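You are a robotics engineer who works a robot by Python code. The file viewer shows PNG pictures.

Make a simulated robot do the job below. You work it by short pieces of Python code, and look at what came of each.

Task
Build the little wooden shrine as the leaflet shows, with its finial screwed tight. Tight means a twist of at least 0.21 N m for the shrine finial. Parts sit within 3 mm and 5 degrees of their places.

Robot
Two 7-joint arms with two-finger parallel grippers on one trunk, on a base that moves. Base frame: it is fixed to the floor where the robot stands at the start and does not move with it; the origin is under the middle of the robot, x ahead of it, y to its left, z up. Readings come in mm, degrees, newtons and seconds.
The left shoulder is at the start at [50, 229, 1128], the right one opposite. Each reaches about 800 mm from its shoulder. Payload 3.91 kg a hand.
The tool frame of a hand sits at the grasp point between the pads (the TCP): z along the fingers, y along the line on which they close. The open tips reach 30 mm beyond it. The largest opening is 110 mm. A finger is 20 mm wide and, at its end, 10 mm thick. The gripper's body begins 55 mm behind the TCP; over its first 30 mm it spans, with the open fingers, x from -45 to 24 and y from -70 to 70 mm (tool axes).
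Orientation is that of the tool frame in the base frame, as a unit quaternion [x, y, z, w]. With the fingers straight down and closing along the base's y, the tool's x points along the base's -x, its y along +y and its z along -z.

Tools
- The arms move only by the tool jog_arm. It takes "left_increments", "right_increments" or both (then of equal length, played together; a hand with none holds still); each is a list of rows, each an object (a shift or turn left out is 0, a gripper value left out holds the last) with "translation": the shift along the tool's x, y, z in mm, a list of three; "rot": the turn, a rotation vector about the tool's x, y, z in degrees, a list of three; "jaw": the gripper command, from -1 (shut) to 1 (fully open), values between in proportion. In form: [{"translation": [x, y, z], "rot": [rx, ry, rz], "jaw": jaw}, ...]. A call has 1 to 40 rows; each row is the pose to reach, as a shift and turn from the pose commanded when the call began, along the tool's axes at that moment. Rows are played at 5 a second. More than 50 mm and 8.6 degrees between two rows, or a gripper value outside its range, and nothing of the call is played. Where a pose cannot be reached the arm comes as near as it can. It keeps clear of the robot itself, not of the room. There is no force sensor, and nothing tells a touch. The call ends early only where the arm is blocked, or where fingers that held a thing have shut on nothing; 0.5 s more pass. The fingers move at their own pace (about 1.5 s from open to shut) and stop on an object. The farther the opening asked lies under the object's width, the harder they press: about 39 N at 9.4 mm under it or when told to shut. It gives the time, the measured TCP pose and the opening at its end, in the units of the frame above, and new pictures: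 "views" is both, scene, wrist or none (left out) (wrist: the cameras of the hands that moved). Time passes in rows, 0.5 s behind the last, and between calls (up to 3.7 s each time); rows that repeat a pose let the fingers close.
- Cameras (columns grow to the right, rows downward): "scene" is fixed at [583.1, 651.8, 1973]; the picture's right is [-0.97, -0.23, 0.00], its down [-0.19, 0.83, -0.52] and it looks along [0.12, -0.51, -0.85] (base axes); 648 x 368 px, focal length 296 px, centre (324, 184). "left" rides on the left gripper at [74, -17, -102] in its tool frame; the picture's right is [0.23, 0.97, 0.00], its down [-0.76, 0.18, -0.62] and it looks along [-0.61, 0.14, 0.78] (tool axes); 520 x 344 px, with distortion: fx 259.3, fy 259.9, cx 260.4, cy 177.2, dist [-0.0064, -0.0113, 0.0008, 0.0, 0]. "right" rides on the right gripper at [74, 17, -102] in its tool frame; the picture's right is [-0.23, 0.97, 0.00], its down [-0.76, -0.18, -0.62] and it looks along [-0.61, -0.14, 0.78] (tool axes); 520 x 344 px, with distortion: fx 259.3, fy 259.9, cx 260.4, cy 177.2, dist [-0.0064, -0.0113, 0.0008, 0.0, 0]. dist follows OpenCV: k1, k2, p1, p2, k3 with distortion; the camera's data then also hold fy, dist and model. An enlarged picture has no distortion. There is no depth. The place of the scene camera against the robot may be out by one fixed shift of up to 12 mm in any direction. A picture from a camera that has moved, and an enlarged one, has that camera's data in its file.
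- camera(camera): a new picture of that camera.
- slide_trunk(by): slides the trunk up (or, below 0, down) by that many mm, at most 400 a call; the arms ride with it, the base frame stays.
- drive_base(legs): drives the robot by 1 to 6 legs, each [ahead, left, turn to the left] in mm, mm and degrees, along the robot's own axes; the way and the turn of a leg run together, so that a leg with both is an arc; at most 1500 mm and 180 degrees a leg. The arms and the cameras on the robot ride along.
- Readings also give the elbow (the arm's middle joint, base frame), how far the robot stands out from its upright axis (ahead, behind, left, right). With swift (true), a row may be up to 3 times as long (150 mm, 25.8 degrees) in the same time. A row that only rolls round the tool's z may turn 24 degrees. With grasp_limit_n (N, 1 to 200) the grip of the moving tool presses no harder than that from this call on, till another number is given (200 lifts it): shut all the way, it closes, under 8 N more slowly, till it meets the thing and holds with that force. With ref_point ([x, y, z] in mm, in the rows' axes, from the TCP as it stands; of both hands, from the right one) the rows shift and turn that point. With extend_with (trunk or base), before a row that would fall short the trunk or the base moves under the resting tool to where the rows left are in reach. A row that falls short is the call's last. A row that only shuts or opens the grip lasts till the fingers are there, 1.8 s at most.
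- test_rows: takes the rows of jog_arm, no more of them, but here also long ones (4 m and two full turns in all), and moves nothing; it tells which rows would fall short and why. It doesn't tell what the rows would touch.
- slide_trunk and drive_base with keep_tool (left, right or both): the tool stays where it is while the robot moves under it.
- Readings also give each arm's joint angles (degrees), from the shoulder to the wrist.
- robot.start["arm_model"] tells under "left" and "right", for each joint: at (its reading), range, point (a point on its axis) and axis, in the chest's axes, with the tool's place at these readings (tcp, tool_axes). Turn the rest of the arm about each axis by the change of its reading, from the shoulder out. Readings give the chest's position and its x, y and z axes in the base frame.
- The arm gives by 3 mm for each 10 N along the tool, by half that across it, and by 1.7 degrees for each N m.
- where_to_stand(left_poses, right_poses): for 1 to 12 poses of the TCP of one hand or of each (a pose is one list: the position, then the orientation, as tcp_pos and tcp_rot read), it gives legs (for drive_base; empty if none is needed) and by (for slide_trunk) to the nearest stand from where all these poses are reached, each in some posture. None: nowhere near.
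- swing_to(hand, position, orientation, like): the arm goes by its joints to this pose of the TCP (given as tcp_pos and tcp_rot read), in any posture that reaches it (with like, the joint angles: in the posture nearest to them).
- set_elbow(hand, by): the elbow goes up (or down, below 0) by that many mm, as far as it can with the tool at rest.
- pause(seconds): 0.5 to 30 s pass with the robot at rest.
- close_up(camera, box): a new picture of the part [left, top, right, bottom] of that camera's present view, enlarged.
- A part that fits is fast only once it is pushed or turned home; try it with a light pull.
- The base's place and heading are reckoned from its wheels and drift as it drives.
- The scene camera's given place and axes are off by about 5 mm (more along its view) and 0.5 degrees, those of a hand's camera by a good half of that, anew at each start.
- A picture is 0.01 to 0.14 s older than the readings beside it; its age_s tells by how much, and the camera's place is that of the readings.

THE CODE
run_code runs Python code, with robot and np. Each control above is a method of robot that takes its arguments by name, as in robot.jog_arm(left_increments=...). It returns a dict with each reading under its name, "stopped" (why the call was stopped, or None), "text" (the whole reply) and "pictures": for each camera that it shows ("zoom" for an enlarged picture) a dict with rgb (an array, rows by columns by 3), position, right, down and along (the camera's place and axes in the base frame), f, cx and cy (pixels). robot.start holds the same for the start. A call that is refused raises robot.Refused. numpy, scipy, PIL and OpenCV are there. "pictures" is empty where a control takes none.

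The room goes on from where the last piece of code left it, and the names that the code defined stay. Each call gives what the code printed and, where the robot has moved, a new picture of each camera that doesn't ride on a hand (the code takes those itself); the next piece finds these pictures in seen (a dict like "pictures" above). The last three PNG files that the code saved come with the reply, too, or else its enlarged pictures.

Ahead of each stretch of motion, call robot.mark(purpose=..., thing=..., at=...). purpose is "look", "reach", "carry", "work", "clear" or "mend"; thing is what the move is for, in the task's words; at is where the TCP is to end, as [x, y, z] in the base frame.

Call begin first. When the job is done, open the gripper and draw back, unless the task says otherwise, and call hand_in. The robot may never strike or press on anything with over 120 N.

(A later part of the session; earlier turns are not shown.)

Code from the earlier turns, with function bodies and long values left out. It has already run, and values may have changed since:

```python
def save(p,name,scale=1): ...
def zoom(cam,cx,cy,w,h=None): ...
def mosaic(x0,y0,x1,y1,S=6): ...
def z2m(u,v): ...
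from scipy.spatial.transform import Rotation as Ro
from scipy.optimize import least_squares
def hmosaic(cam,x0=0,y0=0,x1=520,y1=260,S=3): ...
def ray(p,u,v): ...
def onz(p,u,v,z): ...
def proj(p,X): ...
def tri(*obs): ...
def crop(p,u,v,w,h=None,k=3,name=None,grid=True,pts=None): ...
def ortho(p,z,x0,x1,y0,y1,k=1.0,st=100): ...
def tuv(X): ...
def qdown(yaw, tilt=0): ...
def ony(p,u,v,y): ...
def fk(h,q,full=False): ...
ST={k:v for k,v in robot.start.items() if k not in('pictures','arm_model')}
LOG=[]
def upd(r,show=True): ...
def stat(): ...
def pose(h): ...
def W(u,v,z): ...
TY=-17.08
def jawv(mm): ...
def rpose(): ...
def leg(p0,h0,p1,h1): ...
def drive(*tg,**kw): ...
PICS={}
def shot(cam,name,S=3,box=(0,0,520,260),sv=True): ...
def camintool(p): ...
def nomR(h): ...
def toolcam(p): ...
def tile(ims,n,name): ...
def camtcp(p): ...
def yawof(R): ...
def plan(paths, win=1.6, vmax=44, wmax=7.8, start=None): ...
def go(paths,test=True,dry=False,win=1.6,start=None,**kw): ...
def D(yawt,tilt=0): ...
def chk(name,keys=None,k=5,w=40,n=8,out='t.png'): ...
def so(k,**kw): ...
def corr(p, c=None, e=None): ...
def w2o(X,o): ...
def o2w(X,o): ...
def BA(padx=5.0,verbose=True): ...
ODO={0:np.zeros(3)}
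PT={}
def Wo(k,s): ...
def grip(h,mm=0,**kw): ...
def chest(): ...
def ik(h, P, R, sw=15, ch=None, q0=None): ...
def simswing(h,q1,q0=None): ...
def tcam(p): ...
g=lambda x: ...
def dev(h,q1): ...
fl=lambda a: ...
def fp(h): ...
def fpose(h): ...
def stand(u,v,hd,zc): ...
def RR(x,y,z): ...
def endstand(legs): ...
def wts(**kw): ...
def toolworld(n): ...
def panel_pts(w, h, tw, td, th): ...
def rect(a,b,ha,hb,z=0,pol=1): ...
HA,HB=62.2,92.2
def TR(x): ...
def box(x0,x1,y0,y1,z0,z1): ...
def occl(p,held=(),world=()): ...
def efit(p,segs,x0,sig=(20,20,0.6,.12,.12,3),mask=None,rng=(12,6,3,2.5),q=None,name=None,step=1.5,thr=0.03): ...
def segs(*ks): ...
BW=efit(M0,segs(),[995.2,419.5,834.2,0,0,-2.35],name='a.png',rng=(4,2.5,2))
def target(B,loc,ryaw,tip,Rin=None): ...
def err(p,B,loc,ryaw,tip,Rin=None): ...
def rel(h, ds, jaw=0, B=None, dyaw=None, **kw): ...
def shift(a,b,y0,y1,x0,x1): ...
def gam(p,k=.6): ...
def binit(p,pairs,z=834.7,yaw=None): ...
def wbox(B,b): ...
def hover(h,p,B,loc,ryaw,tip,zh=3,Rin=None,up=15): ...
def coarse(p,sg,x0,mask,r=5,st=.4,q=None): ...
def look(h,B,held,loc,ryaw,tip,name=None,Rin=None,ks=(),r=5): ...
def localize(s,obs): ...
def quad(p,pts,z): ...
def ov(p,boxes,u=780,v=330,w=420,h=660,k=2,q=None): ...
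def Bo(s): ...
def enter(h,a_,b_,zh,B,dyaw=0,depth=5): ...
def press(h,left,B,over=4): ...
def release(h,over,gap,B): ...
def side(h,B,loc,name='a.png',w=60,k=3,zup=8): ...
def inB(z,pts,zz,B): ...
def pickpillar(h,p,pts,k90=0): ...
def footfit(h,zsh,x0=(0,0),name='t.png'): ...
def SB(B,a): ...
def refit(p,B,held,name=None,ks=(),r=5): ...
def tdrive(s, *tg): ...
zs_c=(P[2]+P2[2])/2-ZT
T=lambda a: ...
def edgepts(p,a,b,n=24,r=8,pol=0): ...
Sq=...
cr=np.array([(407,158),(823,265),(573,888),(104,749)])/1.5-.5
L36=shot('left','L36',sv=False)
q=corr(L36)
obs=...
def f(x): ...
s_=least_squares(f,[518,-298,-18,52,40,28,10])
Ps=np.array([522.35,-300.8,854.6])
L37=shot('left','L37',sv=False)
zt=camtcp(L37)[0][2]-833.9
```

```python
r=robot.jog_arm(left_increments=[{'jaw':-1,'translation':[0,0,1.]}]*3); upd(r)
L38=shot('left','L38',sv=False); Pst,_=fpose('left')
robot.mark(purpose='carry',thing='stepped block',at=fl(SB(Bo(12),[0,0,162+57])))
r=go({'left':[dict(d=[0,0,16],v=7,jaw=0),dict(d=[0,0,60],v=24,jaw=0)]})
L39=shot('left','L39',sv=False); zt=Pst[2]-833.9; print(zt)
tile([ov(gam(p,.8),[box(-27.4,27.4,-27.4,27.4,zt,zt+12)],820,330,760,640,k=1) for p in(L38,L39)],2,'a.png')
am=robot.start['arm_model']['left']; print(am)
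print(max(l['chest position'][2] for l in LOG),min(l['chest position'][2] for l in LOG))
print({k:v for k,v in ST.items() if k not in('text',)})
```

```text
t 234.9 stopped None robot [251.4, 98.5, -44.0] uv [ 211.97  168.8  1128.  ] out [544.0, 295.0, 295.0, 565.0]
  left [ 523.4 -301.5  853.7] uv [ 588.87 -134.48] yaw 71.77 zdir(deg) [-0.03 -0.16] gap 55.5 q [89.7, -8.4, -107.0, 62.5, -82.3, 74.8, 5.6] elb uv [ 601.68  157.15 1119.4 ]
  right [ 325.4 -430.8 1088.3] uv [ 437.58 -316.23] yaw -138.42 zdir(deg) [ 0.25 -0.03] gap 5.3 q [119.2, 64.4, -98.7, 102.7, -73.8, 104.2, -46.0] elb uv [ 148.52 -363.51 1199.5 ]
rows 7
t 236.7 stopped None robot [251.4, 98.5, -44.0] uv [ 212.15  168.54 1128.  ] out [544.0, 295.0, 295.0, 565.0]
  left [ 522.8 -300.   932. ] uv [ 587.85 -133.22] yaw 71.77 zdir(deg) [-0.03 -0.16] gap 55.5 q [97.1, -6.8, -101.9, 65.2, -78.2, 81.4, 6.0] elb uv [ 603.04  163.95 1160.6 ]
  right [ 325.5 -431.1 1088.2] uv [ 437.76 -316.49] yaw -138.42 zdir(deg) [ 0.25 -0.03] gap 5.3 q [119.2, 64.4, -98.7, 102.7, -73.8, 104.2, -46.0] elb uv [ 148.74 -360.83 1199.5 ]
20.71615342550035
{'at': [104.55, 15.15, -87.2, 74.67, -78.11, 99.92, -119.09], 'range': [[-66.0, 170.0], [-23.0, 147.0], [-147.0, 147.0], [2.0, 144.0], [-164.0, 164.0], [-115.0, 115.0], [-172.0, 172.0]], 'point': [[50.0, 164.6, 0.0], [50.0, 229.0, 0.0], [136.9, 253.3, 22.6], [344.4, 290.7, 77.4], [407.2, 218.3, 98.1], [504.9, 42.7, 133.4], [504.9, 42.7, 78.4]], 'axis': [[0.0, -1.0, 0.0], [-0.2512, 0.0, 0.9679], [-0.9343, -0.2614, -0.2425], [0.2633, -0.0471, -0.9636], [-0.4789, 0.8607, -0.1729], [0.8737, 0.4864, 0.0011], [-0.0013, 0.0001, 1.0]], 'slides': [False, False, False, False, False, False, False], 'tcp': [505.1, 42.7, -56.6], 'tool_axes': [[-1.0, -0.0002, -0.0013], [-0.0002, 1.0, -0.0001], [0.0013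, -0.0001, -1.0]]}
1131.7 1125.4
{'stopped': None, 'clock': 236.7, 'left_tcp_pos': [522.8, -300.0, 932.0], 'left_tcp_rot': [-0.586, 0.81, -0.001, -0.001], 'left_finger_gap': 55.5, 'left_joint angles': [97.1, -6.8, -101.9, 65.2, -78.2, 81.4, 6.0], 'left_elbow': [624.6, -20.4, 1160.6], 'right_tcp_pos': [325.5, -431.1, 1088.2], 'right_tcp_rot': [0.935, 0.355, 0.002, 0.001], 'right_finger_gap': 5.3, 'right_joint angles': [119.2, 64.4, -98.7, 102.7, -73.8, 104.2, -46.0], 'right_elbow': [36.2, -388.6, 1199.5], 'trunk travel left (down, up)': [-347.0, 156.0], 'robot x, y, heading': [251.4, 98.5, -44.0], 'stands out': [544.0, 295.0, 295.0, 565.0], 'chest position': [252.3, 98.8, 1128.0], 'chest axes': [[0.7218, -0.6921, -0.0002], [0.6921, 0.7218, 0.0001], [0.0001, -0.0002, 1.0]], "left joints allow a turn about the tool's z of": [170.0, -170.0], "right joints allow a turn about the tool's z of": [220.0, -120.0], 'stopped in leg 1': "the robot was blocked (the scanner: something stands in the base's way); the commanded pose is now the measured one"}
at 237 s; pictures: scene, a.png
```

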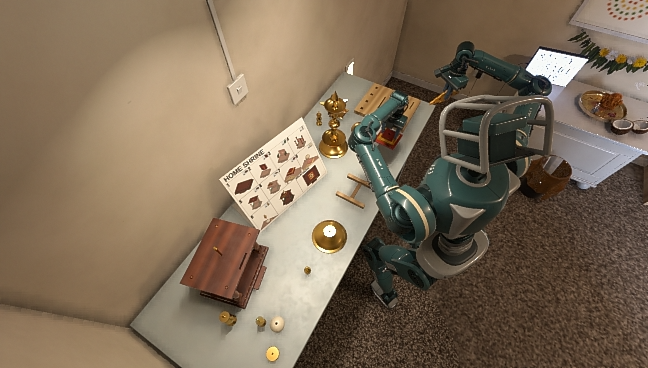

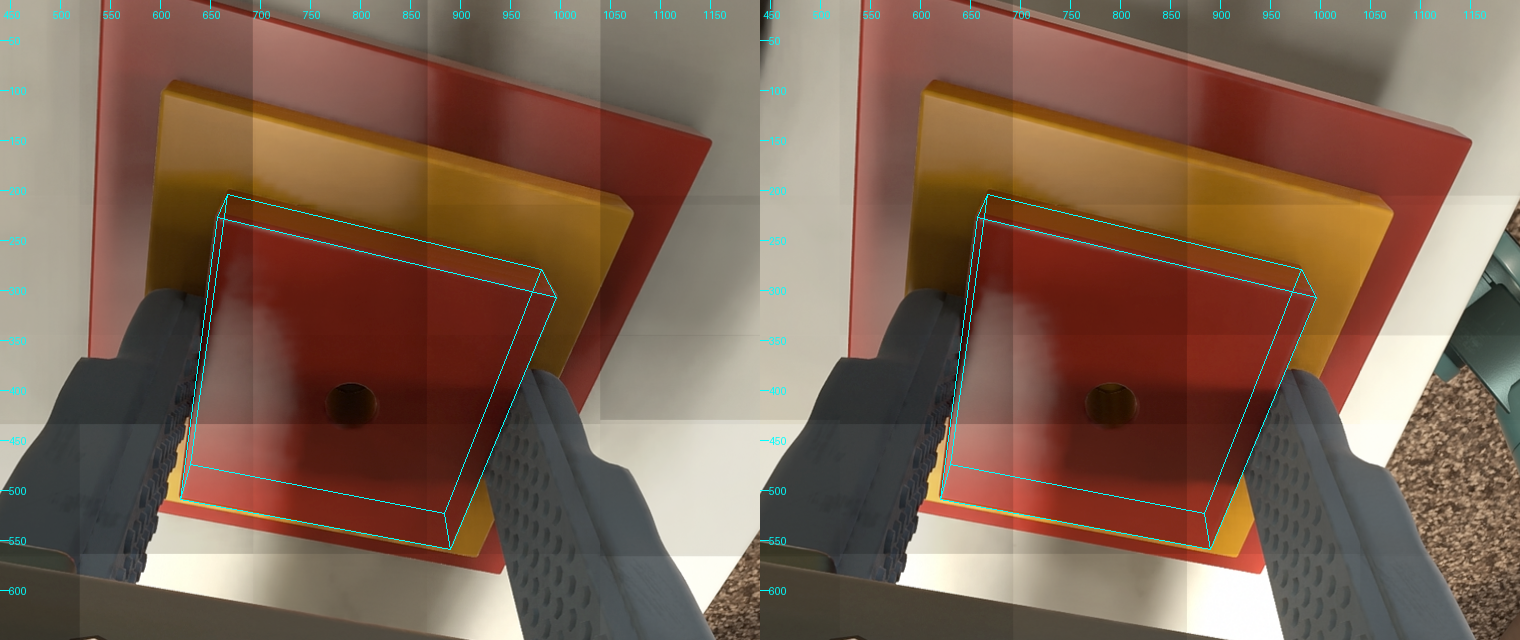

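```python
zst=20.9
r=go({'left':[dict(P=RR(395,10,995),jaw=0,v=38)]})
if r:
    robot.mark(purpose='carry',thing='crest',at=fl(SB(Bo(12),[-78.3,-1.3,201])))
    r=tdrive(12,(187,365,-17),(196,520,25))
    STOP=13
    R40=shot('right','R40',sv=False)
    for k,a in dict(Rbm=(90,-120),Rfm=(-90,-120),Rfp=(-90,120),Rbp=(90,120)).items(): pass
    RW=np.array([*SB(BW,[-.05,-1.0,161.5]),0,0,BW[5]+.42]); print(RW)
    for k,a in {'Rb-':(90,-120,0),'Rf-':(-90,-120,0),'Rf+':(-90,120,0),'Rb+':(90,120,0),'Rrod':(0,0,74.3),'Rhf-':(-HA,-HB,0),'Rhb-':(HA,-HB,0),'Rhf+':(-HA,HB,0),'Rhb+':(HA,HB,0)}.items(): PT[k]=SB(RW,a)
    crop(gam(R40,.8),780,390,1560,780,k=1,name='b.png',pts=[proj(corr(R40),Wo(k,12)) for k in('stud','dish')])
    L40=shot('left','L40',sv=False)
    crop(gam(L40,.8),780,390,1560,780,k=1,name='a.png',pts=[proj(corr(L40),Wo(k,12)) for k in('Rf+','Rhf+','domeh','disc','Cf+')])
```

```text
rows 6
t 238.4 stopped None robot [251.4, 98.5, -44.0] uv [ 212.12  168.64 1127.6 ] out [478.0, 295.0, 358.0, 565.0]
  left [ 542.8 -166.6  991.9] uv [567.79   0.17] yaw 71.86 zdir(deg) [-0.03 -0.16] gap 55.5 q [107.3, 17.5, -99.0, 102.7, -74.7, 82.9, 18.6] elb uv [ 649.01  284.67 1214.3 ]
  right [ 325.5 -431.1 1088.3] uv [ 437.76 -316.49] yaw -138.42 zdir(deg) [ 0.25 -0.03] gap 5.3 q [119.2, 64.4, -98.7, 102.6, -73.7, 104.3, -46.0] elb uv [ 149.59 -360.88 1199.5 ]
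legs [[-98.06 191.33  11.48]
 [ 20.24 157.5   42.  ]]
t 242.9 stopped None robot [339.4, 459.1, 8.3] uv [ 190.69  539.71 1126.4 ] out [478.0, 295.0, 358.0, 564.0]
  left [729.9 526.4 993. ] uv [543.1  717.56] yaw 123.95 zdir(deg) [ 0.1  -0.05] gap 55.5 q [107.4, 17.4, -99.0, 102.6, -74.6, 83.0, 18.6] elb uv [ 366.33  958.88 1215.  ]
  right [ 804.3  192.8 1089.3] uv [712.2  420.52] yaw -86.11 zdir(deg) [0.24 0.09] gap 5.3 q [119.2, 64.4, -98.7, 102.7, -73.7, 104.3, -46.0] elb uv [ 570.64  167.59 1198.  ]
[995.22 418.54 995.62   0.     0.    -1.96]
at 243 s; pictures: scene, b.png, a.png
```

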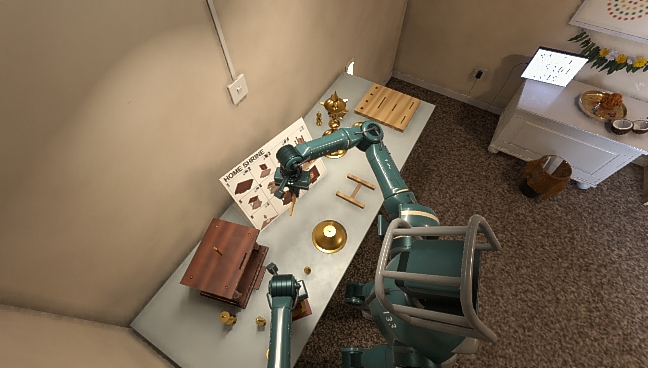

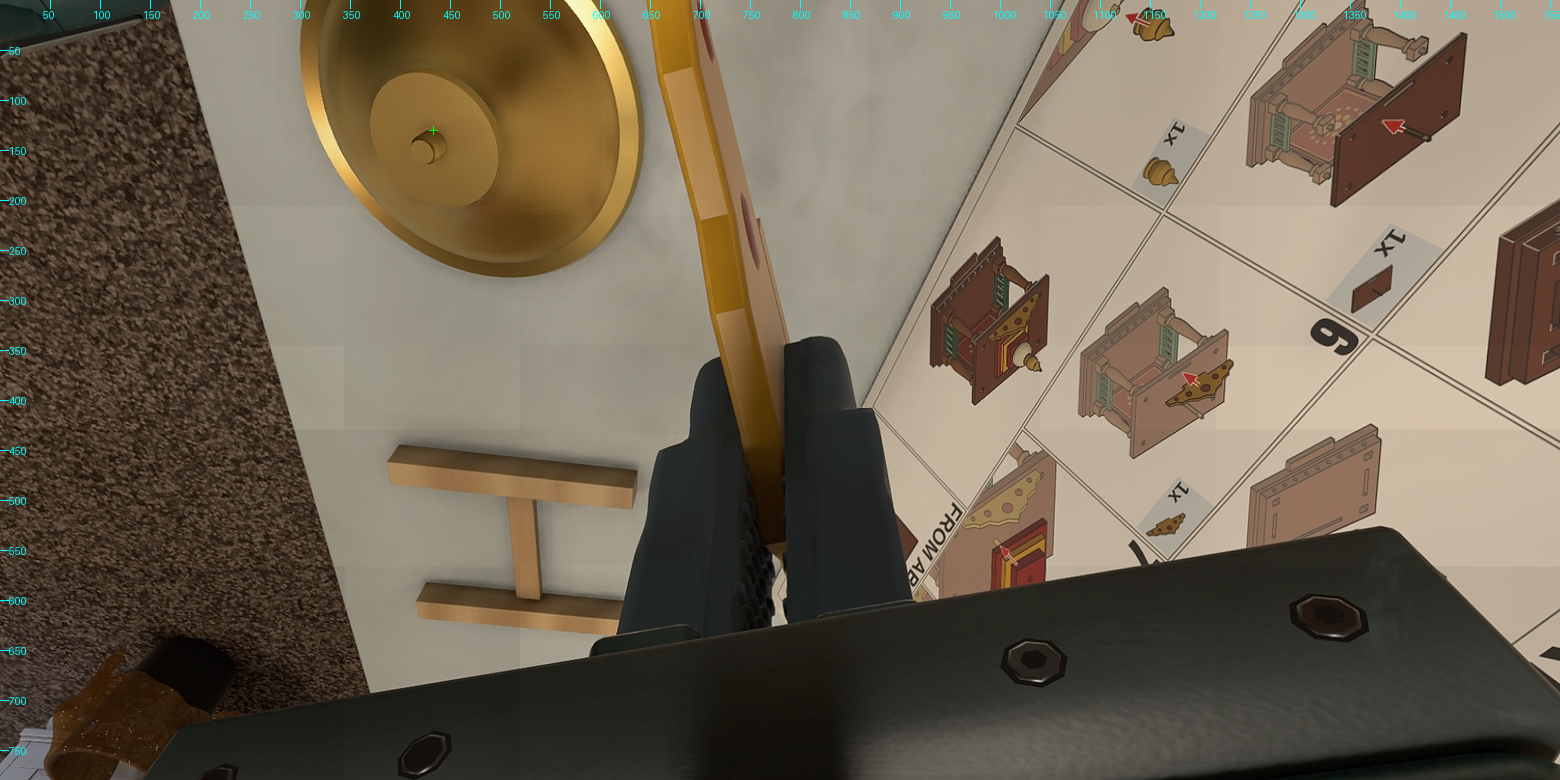

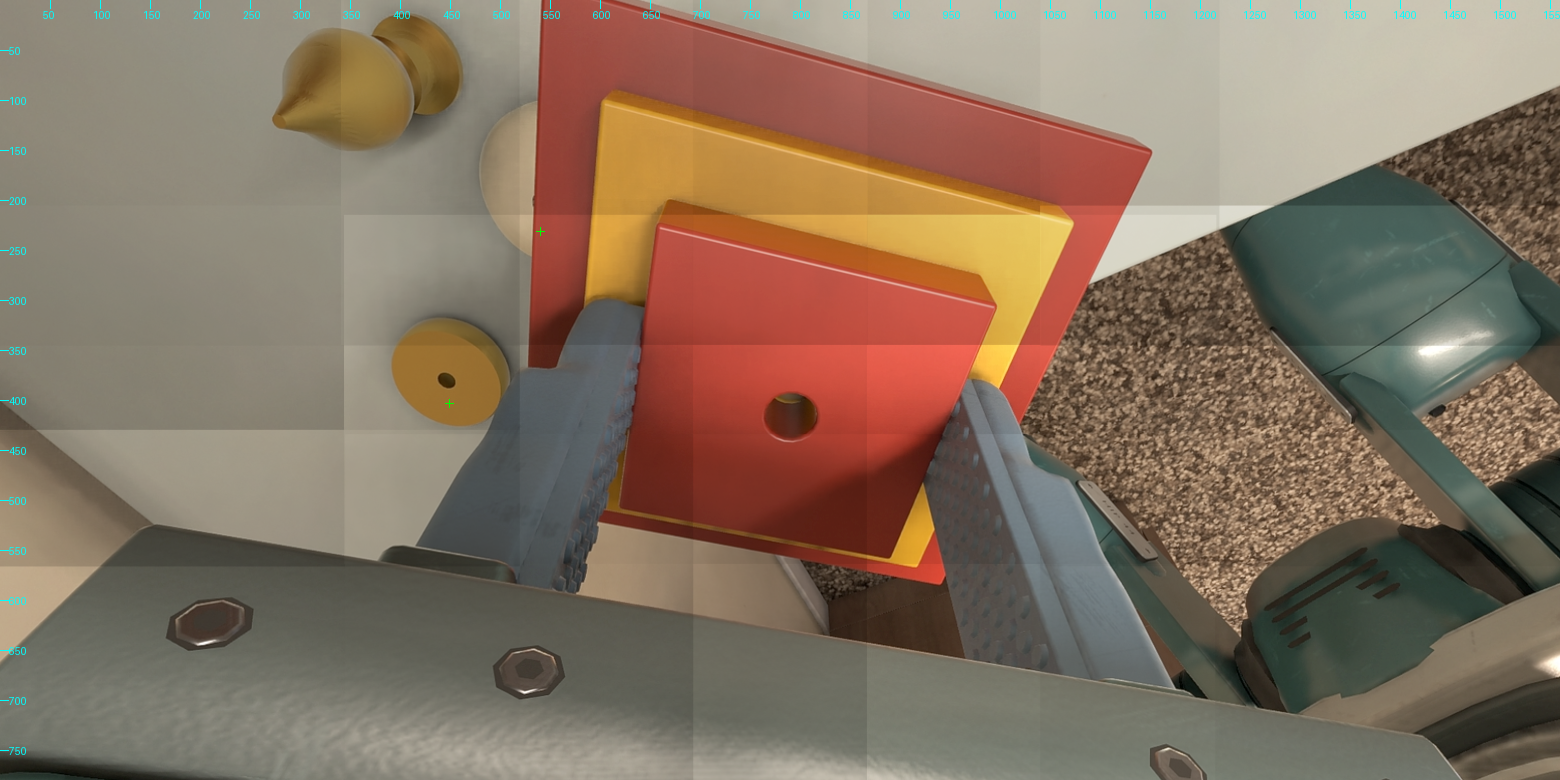

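```python
localize(13,[(R40,'stud',(423,151)),(L40,'disc',(446,380))])
c,h=rpose(); print(tuv(o2w(np.array([*c,0]),ODO[13])),h-TY-ODO[13][2])
z=shot('scene','z',S=6,box=(270,180,320,230),sv=False)
z2=shot('right','z2',S=6,box=(300,70,420,160),sv=False)
tile([crop(gam(z,.7),150,150,300,300,k=2.4),crop(gam(z2,.8),360,270,720,540,k=1.3).rotate(90,expand=True)],2,'a.png')
```

```text
odo [ 3.7  21.5   0.12] res [ 0.  -0.6  0.6 -0.6]
[194.52 519.09   0.  ] 25.336984499909057
at 243 s; pictures: a.png
```

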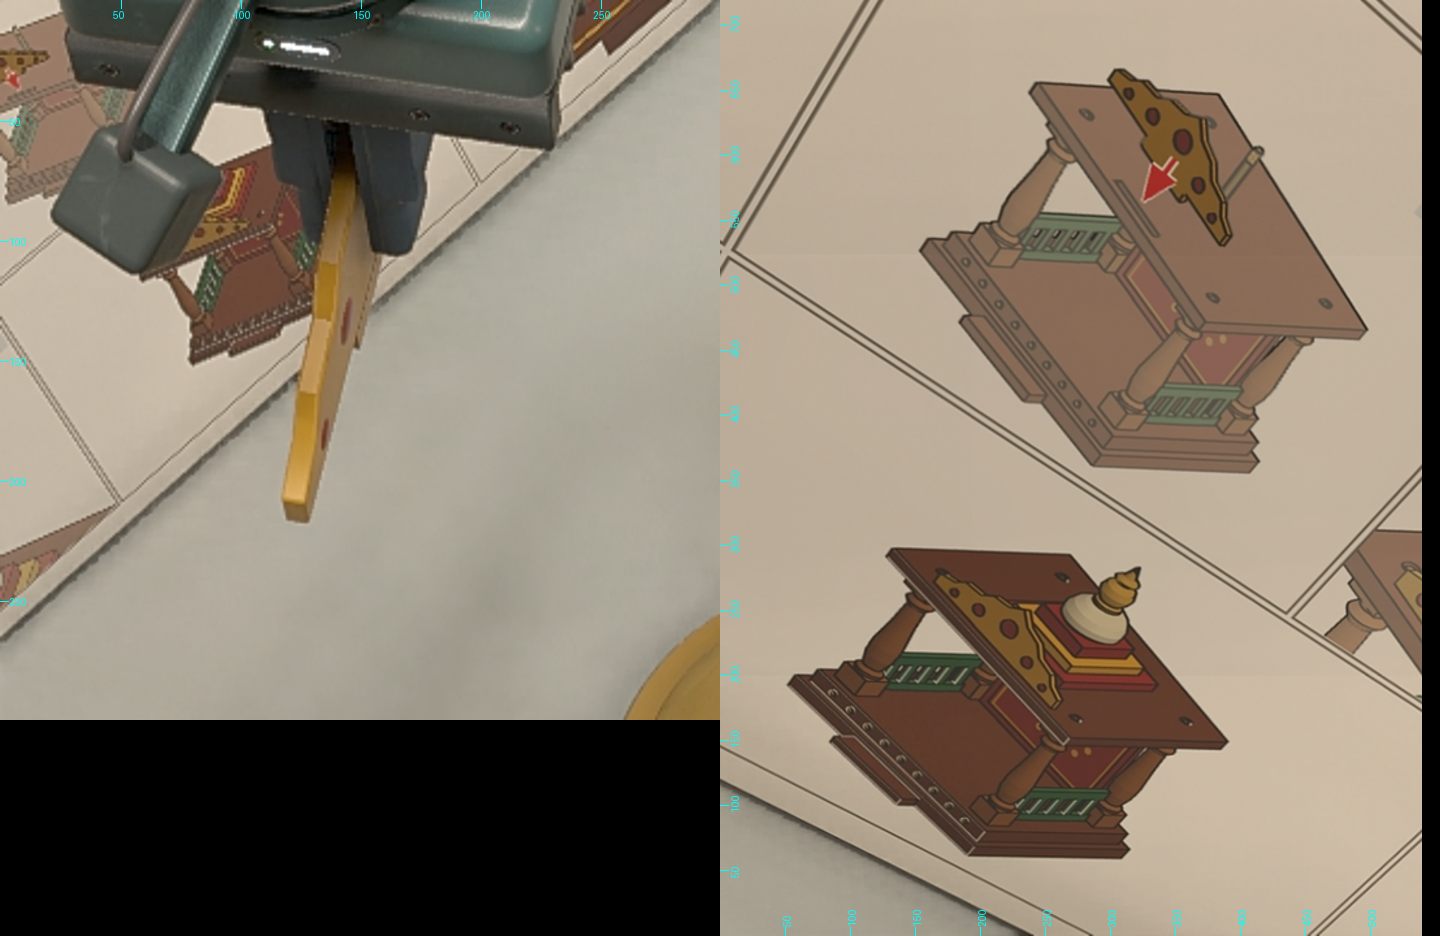

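```python
def Ro_(s): return np.array([*w2o(RW[:3],ODO[s]),0,0,RW[5]+ODO[s][2]])
def circ(a,b,r,z=0,pol=1,n=16):
    c=[np.array([a+r*np.cos(t),b+r*np.sin(t),z]) for t in np.arange(n)*2*np.pi/n]; return [(c[i],c[(i+1)%n],pol) for i in range(n)]
SLA=-78.2
RB=Ro_(13); tipC=np.array([0,0,zs_c])
P,R=target(RB,[SLA-12,-4,9+24],-90,tipC); P0,_=fpose('right'); print(P,P0)
r=go({'right':[dict(P=P0+(P-P0)*.7+[0,0,18],R=R,jaw=0,v=38),dict(P=P,v=26)]})
R41=shot('right','R41',sv=False)
crop(gam(R41,.8),780,390,1560,780,k=1,name='b.png',pts=[proj(corr(R41),SB(RB,a)) for a in[(0,0,0),(0,0,74.3),(SLA+3.4,28.6,0),(SLA+3.4,-28.6,0),(SLA-3.4,28.6,0)]])
```

```text
[ 907.38  439.59 1068.22] [ 804.07  193.11 1089.4 ]
rows 10
t 245.3 stopped None robot [339.4, 459.3, 8.3] uv [ 190.79  539.74 1126.3 ] out [618.0, 295.0, 358.0, 370.0]
  left [729.9 526.5 993. ] uv [543.07 717.66] yaw 123.95 zdir(deg) [ 0.1  -0.05] gap 55.5 q [107.4, 17.4, -99.0, 102.6, -74.6, 82.9, 18.6] elb uv [ 366.33  958.88 1215.  ]
  right [ 907.9  438.7 1068.7] uv [739.01 686.01] yaw -91.62 zdir(deg) [ 0.16 -0.16] gap 5.3 q [108.9, 17.4, -98.3, 63.6, -73.0, 95.8, -34.1] elb uv [ 622.1   410.41 1222.5 ]
at 245 s; pictures: scene, b.png
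```

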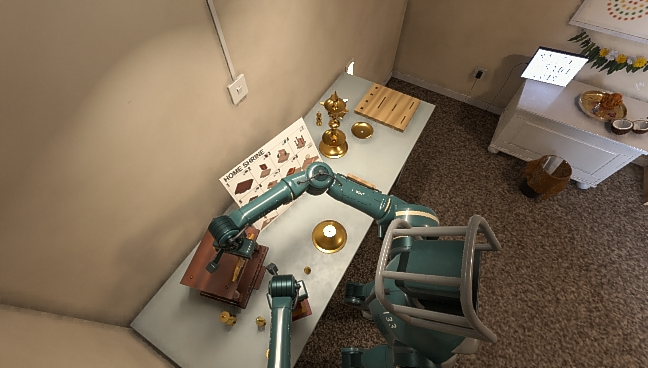

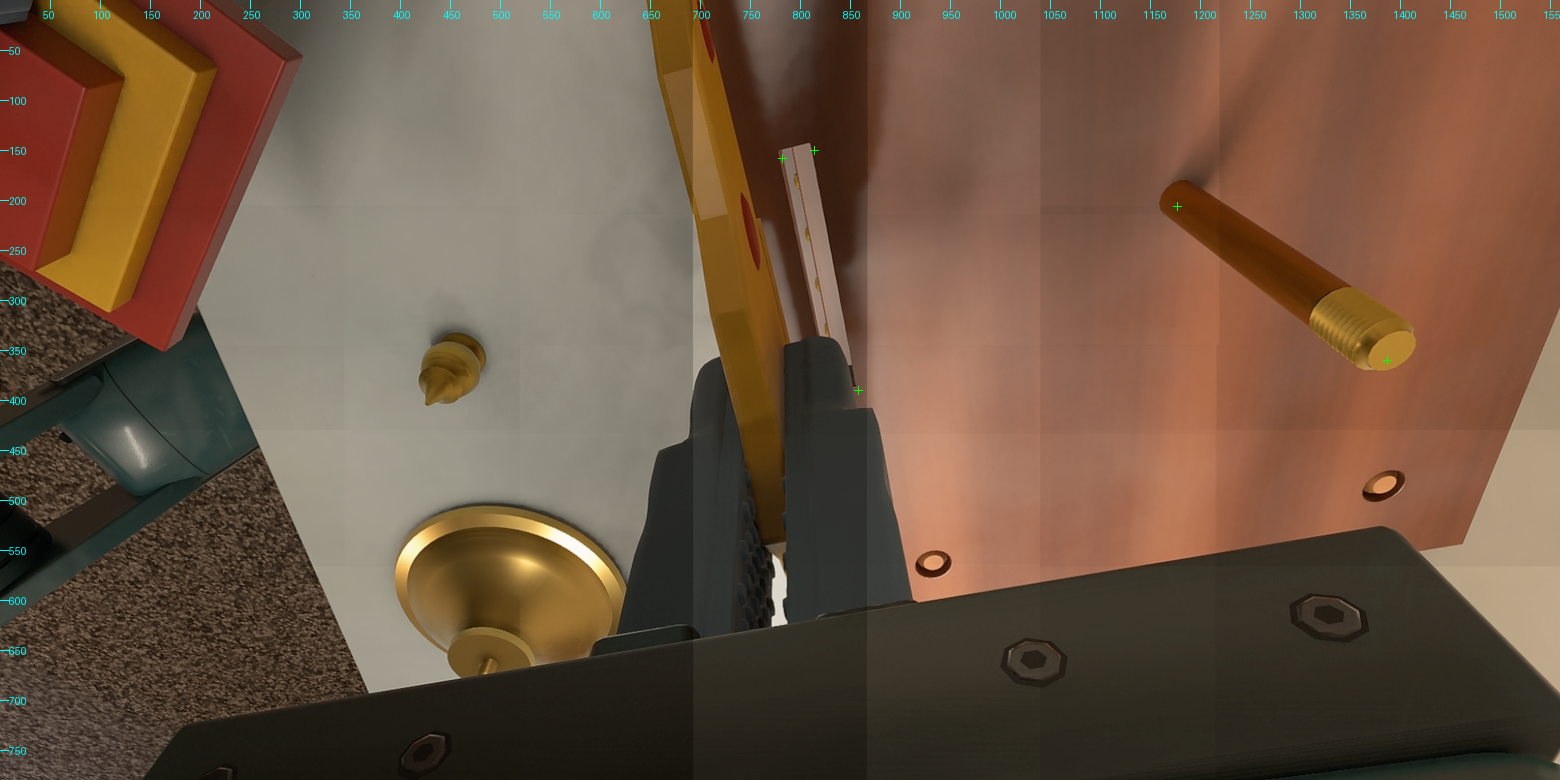

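```python
z=shot('right','zc',S=6,box=(225,35,305,145),sv=False)
crop(gam(z,.6),240,330,480,660,k=2,name='a.png')
tile([crop(gam(R41,.7),*u,60,60,k=7,pts=[u]) for u in [(933,564),(1383,486),(1463,544),(1391,348),(1181,202),(795,150)]],3,'b.png')
```

```text
at 245 s; pictures: a.png, b.png
```

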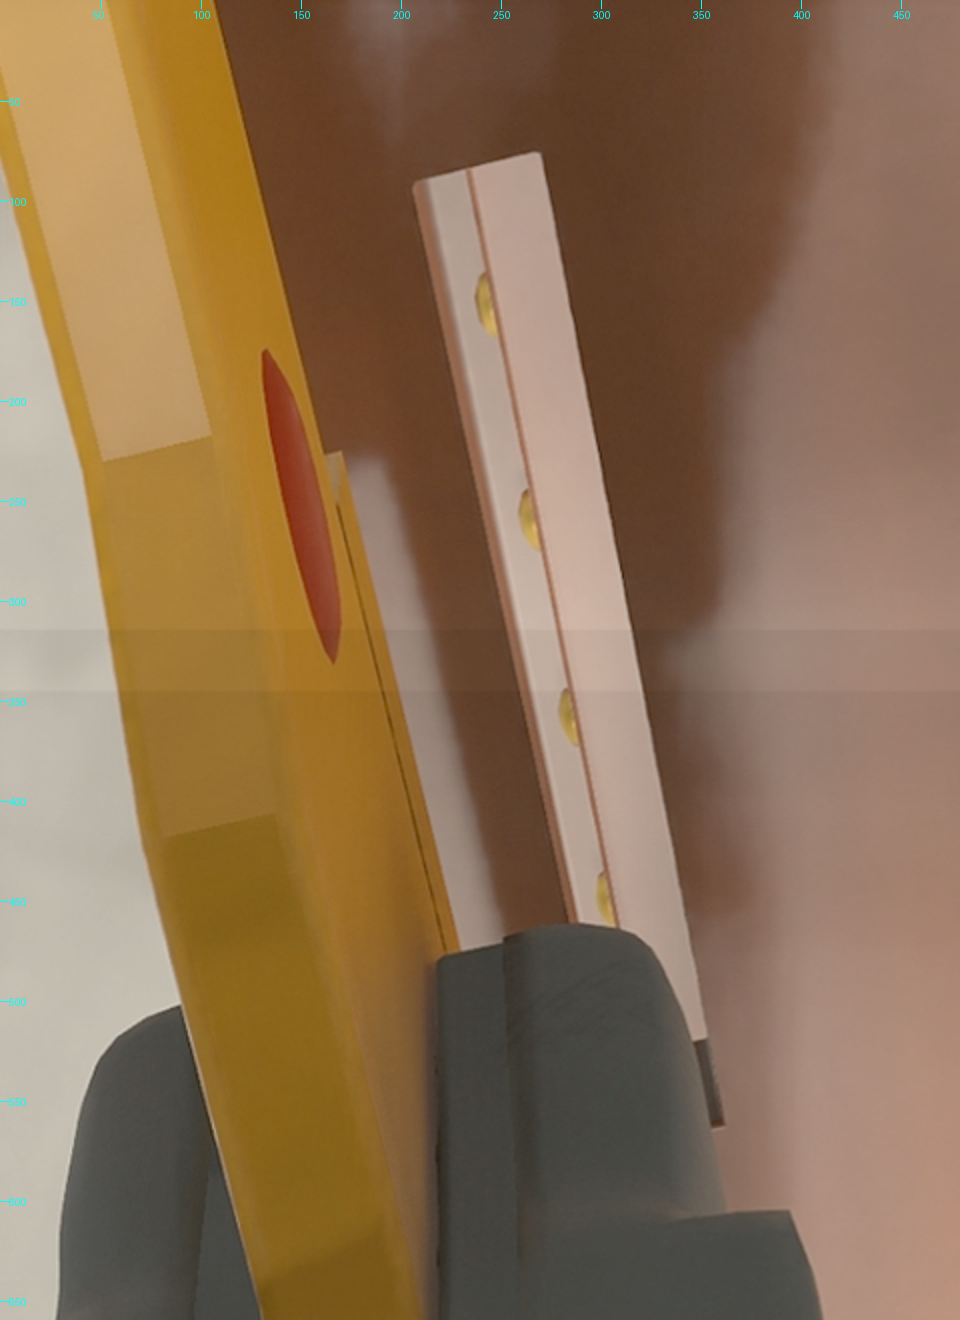

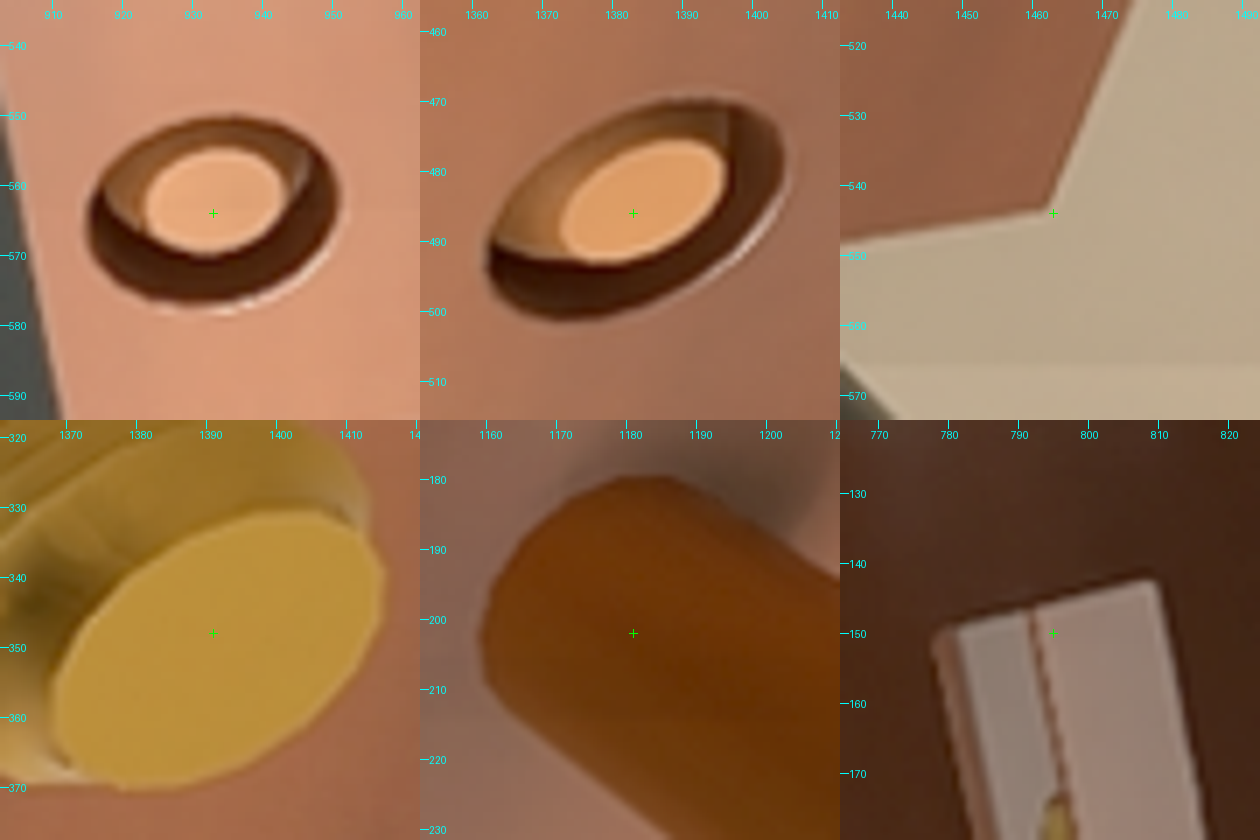

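```python
def pfit(obs,x0,sig=(30,30,1.5,.15,.15,5)):
    x0=np.array(x0,float)
    def f(x):
        t,R=TR(x); return np.r_[np.concatenate([(proj(q,t+R.apply(a))-uv)*780/q['f'] for q,a,uv in obs]),(x-x0)/np.array(sig)]
    s=least_squares(f,x0,loss='soft_l1',f_scale=1.5); print('pose',s.x,'res',s.fun[:-6].round(1)); return s.x
def same(z,p):
    q=dict(z)
    for k in('position','right','down','along'): q[k]=p[k]
    return q
z=same(PICS['zc'],R41); q=corr(R41); qz=corr(z)
RB=pfit([(q,(-62,-92,0),(933,564)),(q,(62,-92,0),(1383.5,485.7)),(q,(90,-120,0),(1462,543.3)),(q,(0,0,74.3),(1391.5,350.3)),(q,(0,0,0),(1182,202.3)),(qz,(SLA-3.4,28.6,0),(205,91)),(qz,(SLA+3.4,28.6,0),(270,74.5)),(qz,(SLA+3.4,-28.6,0),(362,563))],RB)
print(inB(z,[(205,91),(270,74.5),(362,563)],0,RB))
P,R=camtcp(R41); H=P[2]-RB[2]; t=tcam(z); print('H',H)
S3=np.array([onz(t,*a,H) for a in [(205,91),(270,74.5),(362,563)]]); print(S3)
T=onz(t,168,251,zs_c); print('tab top corner',T,'bottom',[onz(t,170,225,zs_c+d) for d in (8,9,10,11)], 'far',onz(t,222,474,zs_c),onz(t,106,0,zs_c))
e=err(R41,RB,[SLA,0,0],-90,tipC)
```

```text
pose [997.3  442.64 996.78  -0.12  -0.03  -1.78] res [ 0.7 -0.4 -0.6 -0.   0.3  0.6  0.5  0.8 -4.5 -3.7  0.4  0.2  0.1  0.3  0.1 -0.5]
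[[-81.66  28.67   0.  ]
 [-74.8   28.68   0.  ]
 [-74.84 -28.74   0.  ]]
H 71.62235385347117
[[ 33.47   7.57  71.62]
 [ 33.47  14.43  71.62]
 [-23.91  14.24  71.62]]
tab top corner [28.3   2.97 39.6 ] bottom [array([28.16,  2.97, 47.6 ]), array([27.87,  2.88, 48.6 ]), array([27.58,  2.79, 49.6 ]), array([27.3,  2.7, 50.6])] far [ 6.3   2.92 39.6 ] [48.88  2.93 39.6 ]
tip error (a,b,z) [-11.08  -4.85  32.05] yaw err 0.16 tilt [ 0.27 -0.07]
at 245 s; pictures: none, as the robot has not moved
```

```python
P1,_=rel('right',[(5,2.2,-7,-.08),(10,4.3,-16,-.16),(11.05,4.7,-22,-.16)],B=RB)
z=shot('right','zc',S=6,box=(225,55,305,145),sv=False)
crop(gam(z,.6),240,270,480,540,k=2.2,name='a.png'); print(P1[2]-RB[2]-zs_c)
```

```text
t 246.3 stopped None gap 5.3
right P [ 919.7   444.85 1045.04] uv [748.48 695.36] yaw -92.17 tilt [ 0.14 -0.12]
8.656443170405055
at 246 s; pictures: scene, a.png
```

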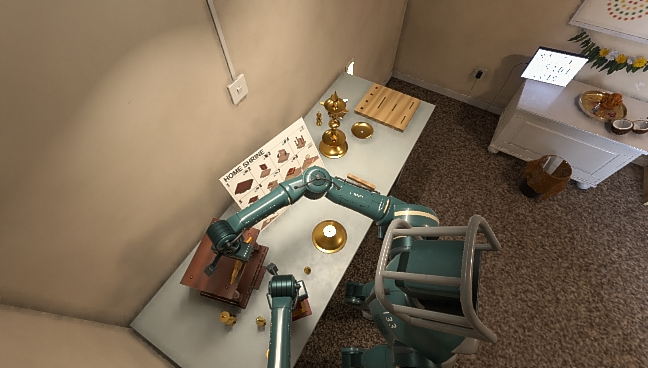

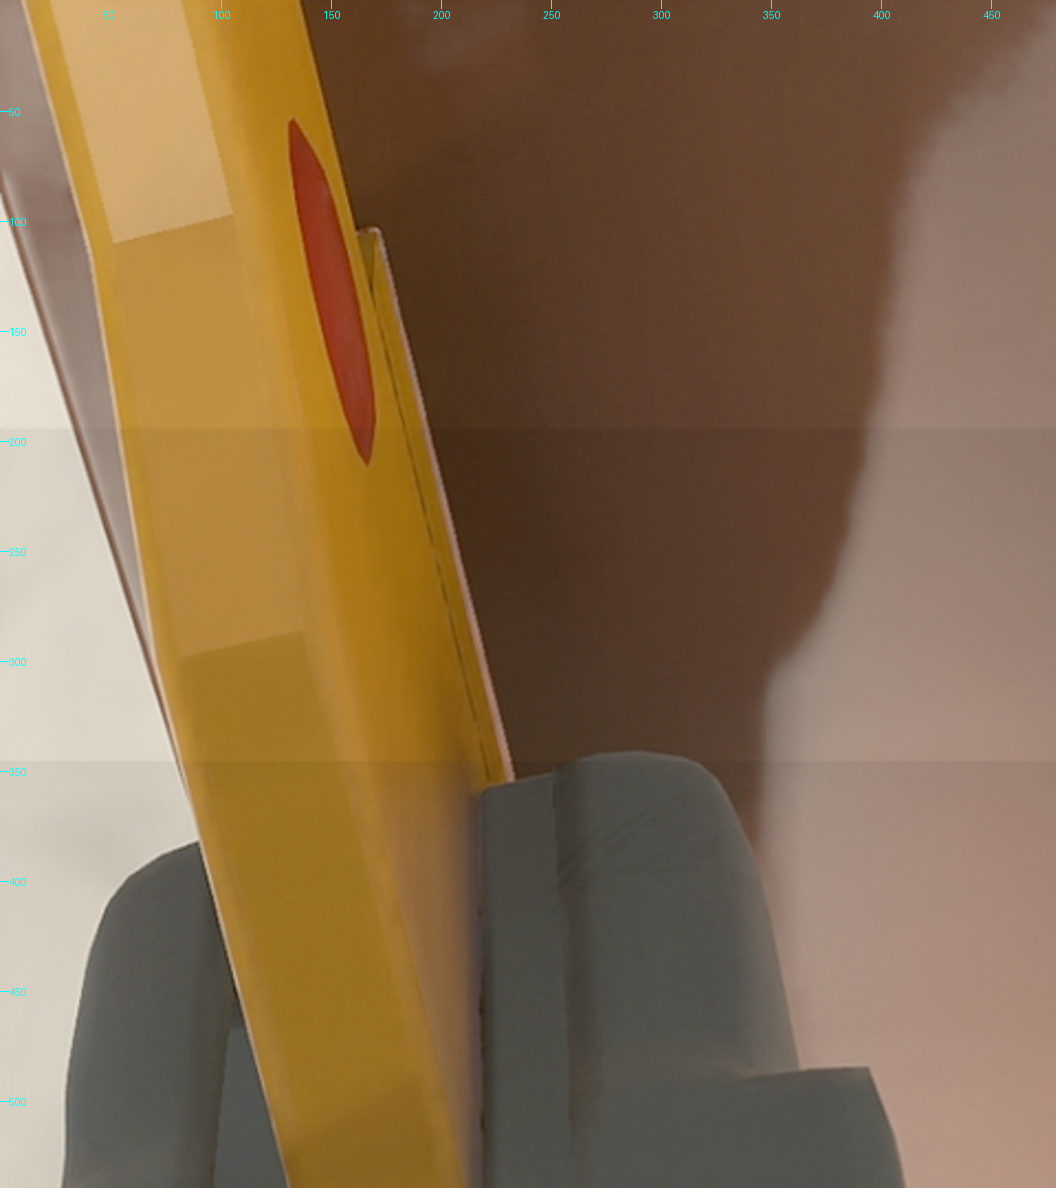

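```python
t=tcam(z); print([onz(t,172.5,102.5,H) for H in (48,49,50)],onz(t,233.5,354,49))
P2,_=rel('right',[(-.2,-.5,-.2),(-.2,-.5,-2.5),(-.2,-.5,-5.5)],B=RB); print('went',P1[2]-P2[2])
z=shot('right','zc',S=6,box=(225,55,305,145),sv=False)
crop(gam(z,.6),200,220,300,400,k=2.5,name='a.png'); print(P2[2]-RB[2]-zs_c)
```

```text
[array([28.21,  3.22, 48.  ]), array([27.93,  3.13, 49.  ]), array([27.64,  3.04, 50.  ])] [ 1.75  3.19 49.  ]
t 247.4 stopped None gap 5.3
right P [ 919.71  443.66 1040.36] uv [748.84 694.22] yaw -92.12 tilt [ 0.12 -0.12]
went 4.682092120607649
3.9743510497974057
at 247 s; pictures: scene, a.png
```

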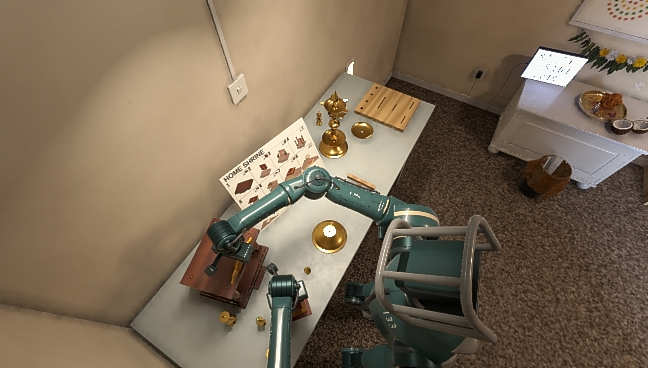

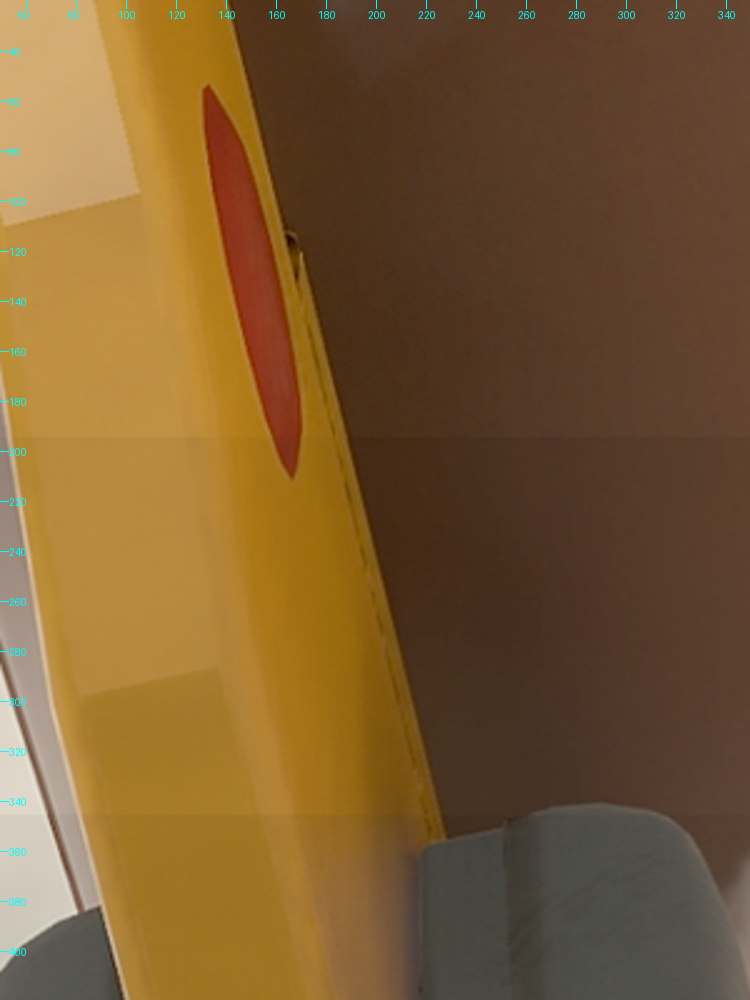

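```python
robot.mark(purpose='work',thing='crest',at=fl(P2-[0,0,4.5]))
P3,over=press('right',4.5,RB)
z=shot('right','zc',S=6,box=(225,55,305,145),sv=False)
zs_=shot('scene','zs',S=6,box=(212,236,268,296),sv=False)
tile([crop(gam(z,.6),200,220,300,400,k=2.2),crop(gam(zs_,.7),168,180,336,360,k=2.4)],2,'a.png'); print(P3[2]-RB[2]-zs_c)
```

```text
t 248.2 stopped None gap 5.3
right P [ 918.85  443.59 1037.2 ] uv [748.04 693.89] yaw -92.12 tilt [0.31 0.02]
went 3.2 over 5.3
0.8096599940804481
at 248 s; pictures: scene, a.png
```

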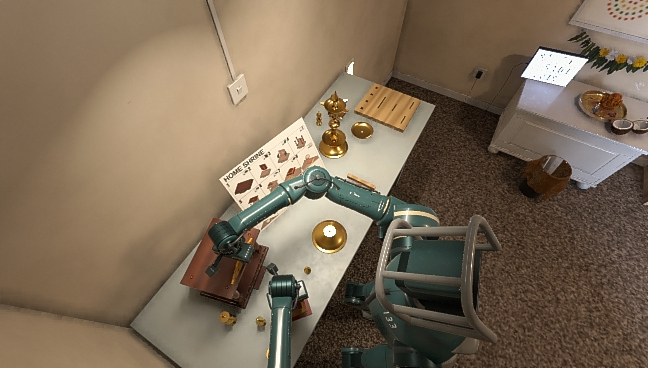

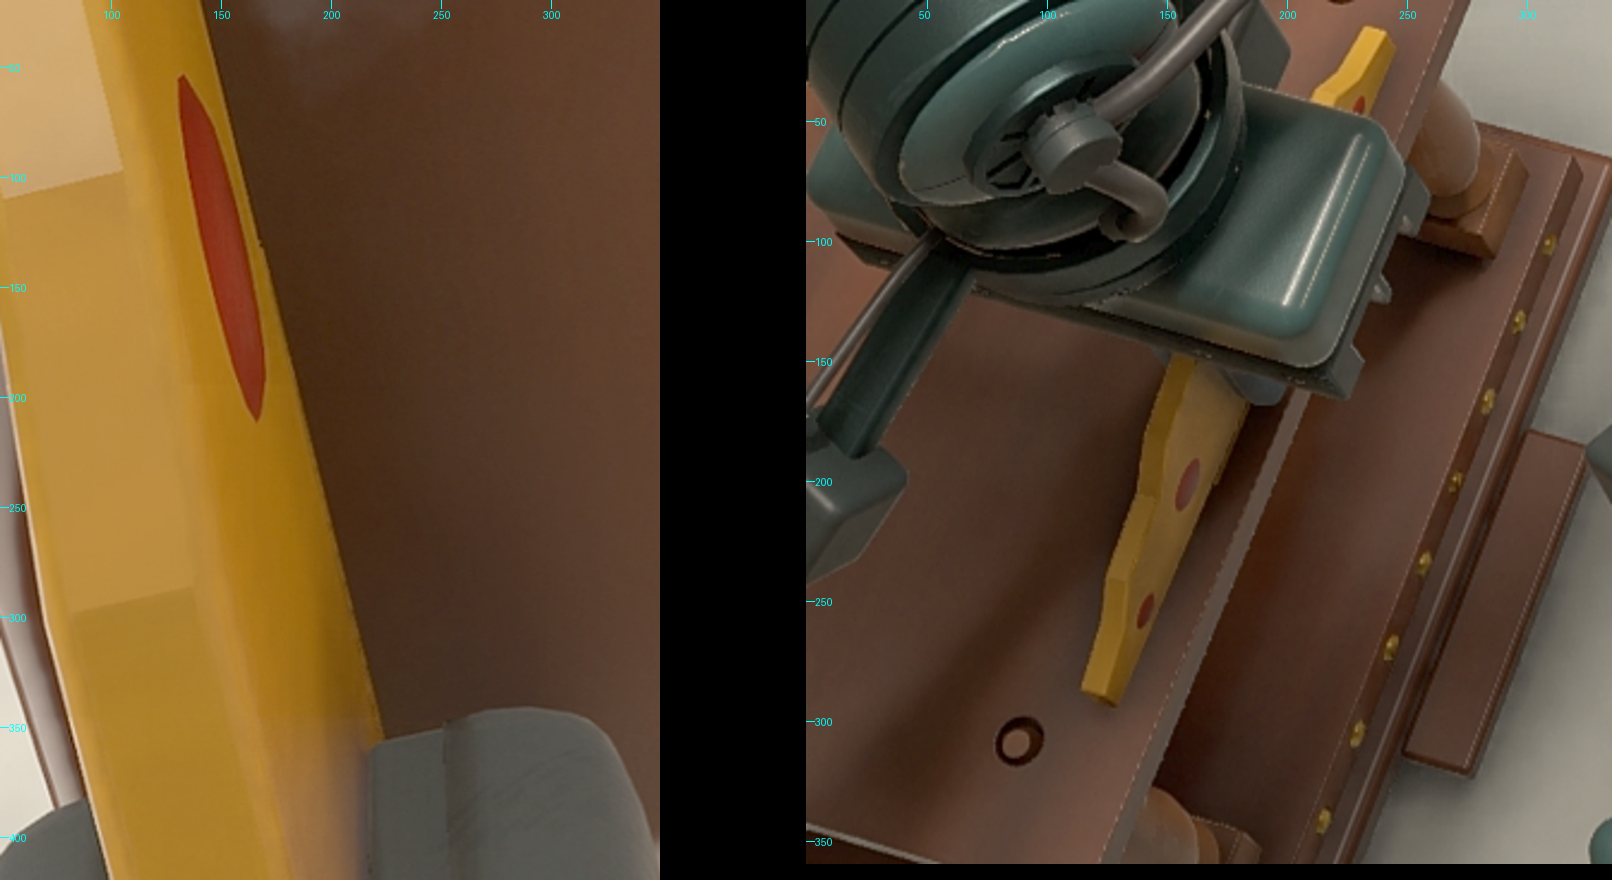

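```python
robot.mark(purpose='clear',thing='crest',at=fl(P3+[0,0,140]))
release('right',over,34,RB)
r=robot.slide_trunk(by=140); upd(r)
R42=shot('right','R42',sv=False); crop(gam(R42,.8),780,390,1560,780,k=1,name='b.png')
```

```text
t 249.2 stopped None gap 33.7
right P [ 919.25  444.19 1037.07] uv [748.25 694.59] yaw -92.19 tilt [-0.21 -0.01]
t 251.4 stopped None robot [339.4, 459.3, 8.3] uv [ 190.17  539.03 1265.9 ] out [630.0, 295.0, 358.0, 364.0]
  left [ 729.9  525.7 1131.6] uv [543.31 716.89] yaw 123.95 zdir(deg) [ 0.1  -0.05] gap 55.5 q [107.5, 17.4, -99.2, 102.6, -74.5, 82.8, 18.5] elb uv [ 365.92  959.18 1355.  ]
  right [ 918.9  444.7 1175.8] uv [747.76 694.97] yaw -92.27 zdir(deg) [-0.24  0.09] gap 33.7 q [106.1, 16.0, -100.4, 61.2, -73.6, 92.5, -35.2] elb uv [ 627.68  420.5  1347.5 ]
at 251 s; pictures: scene, b.png
```

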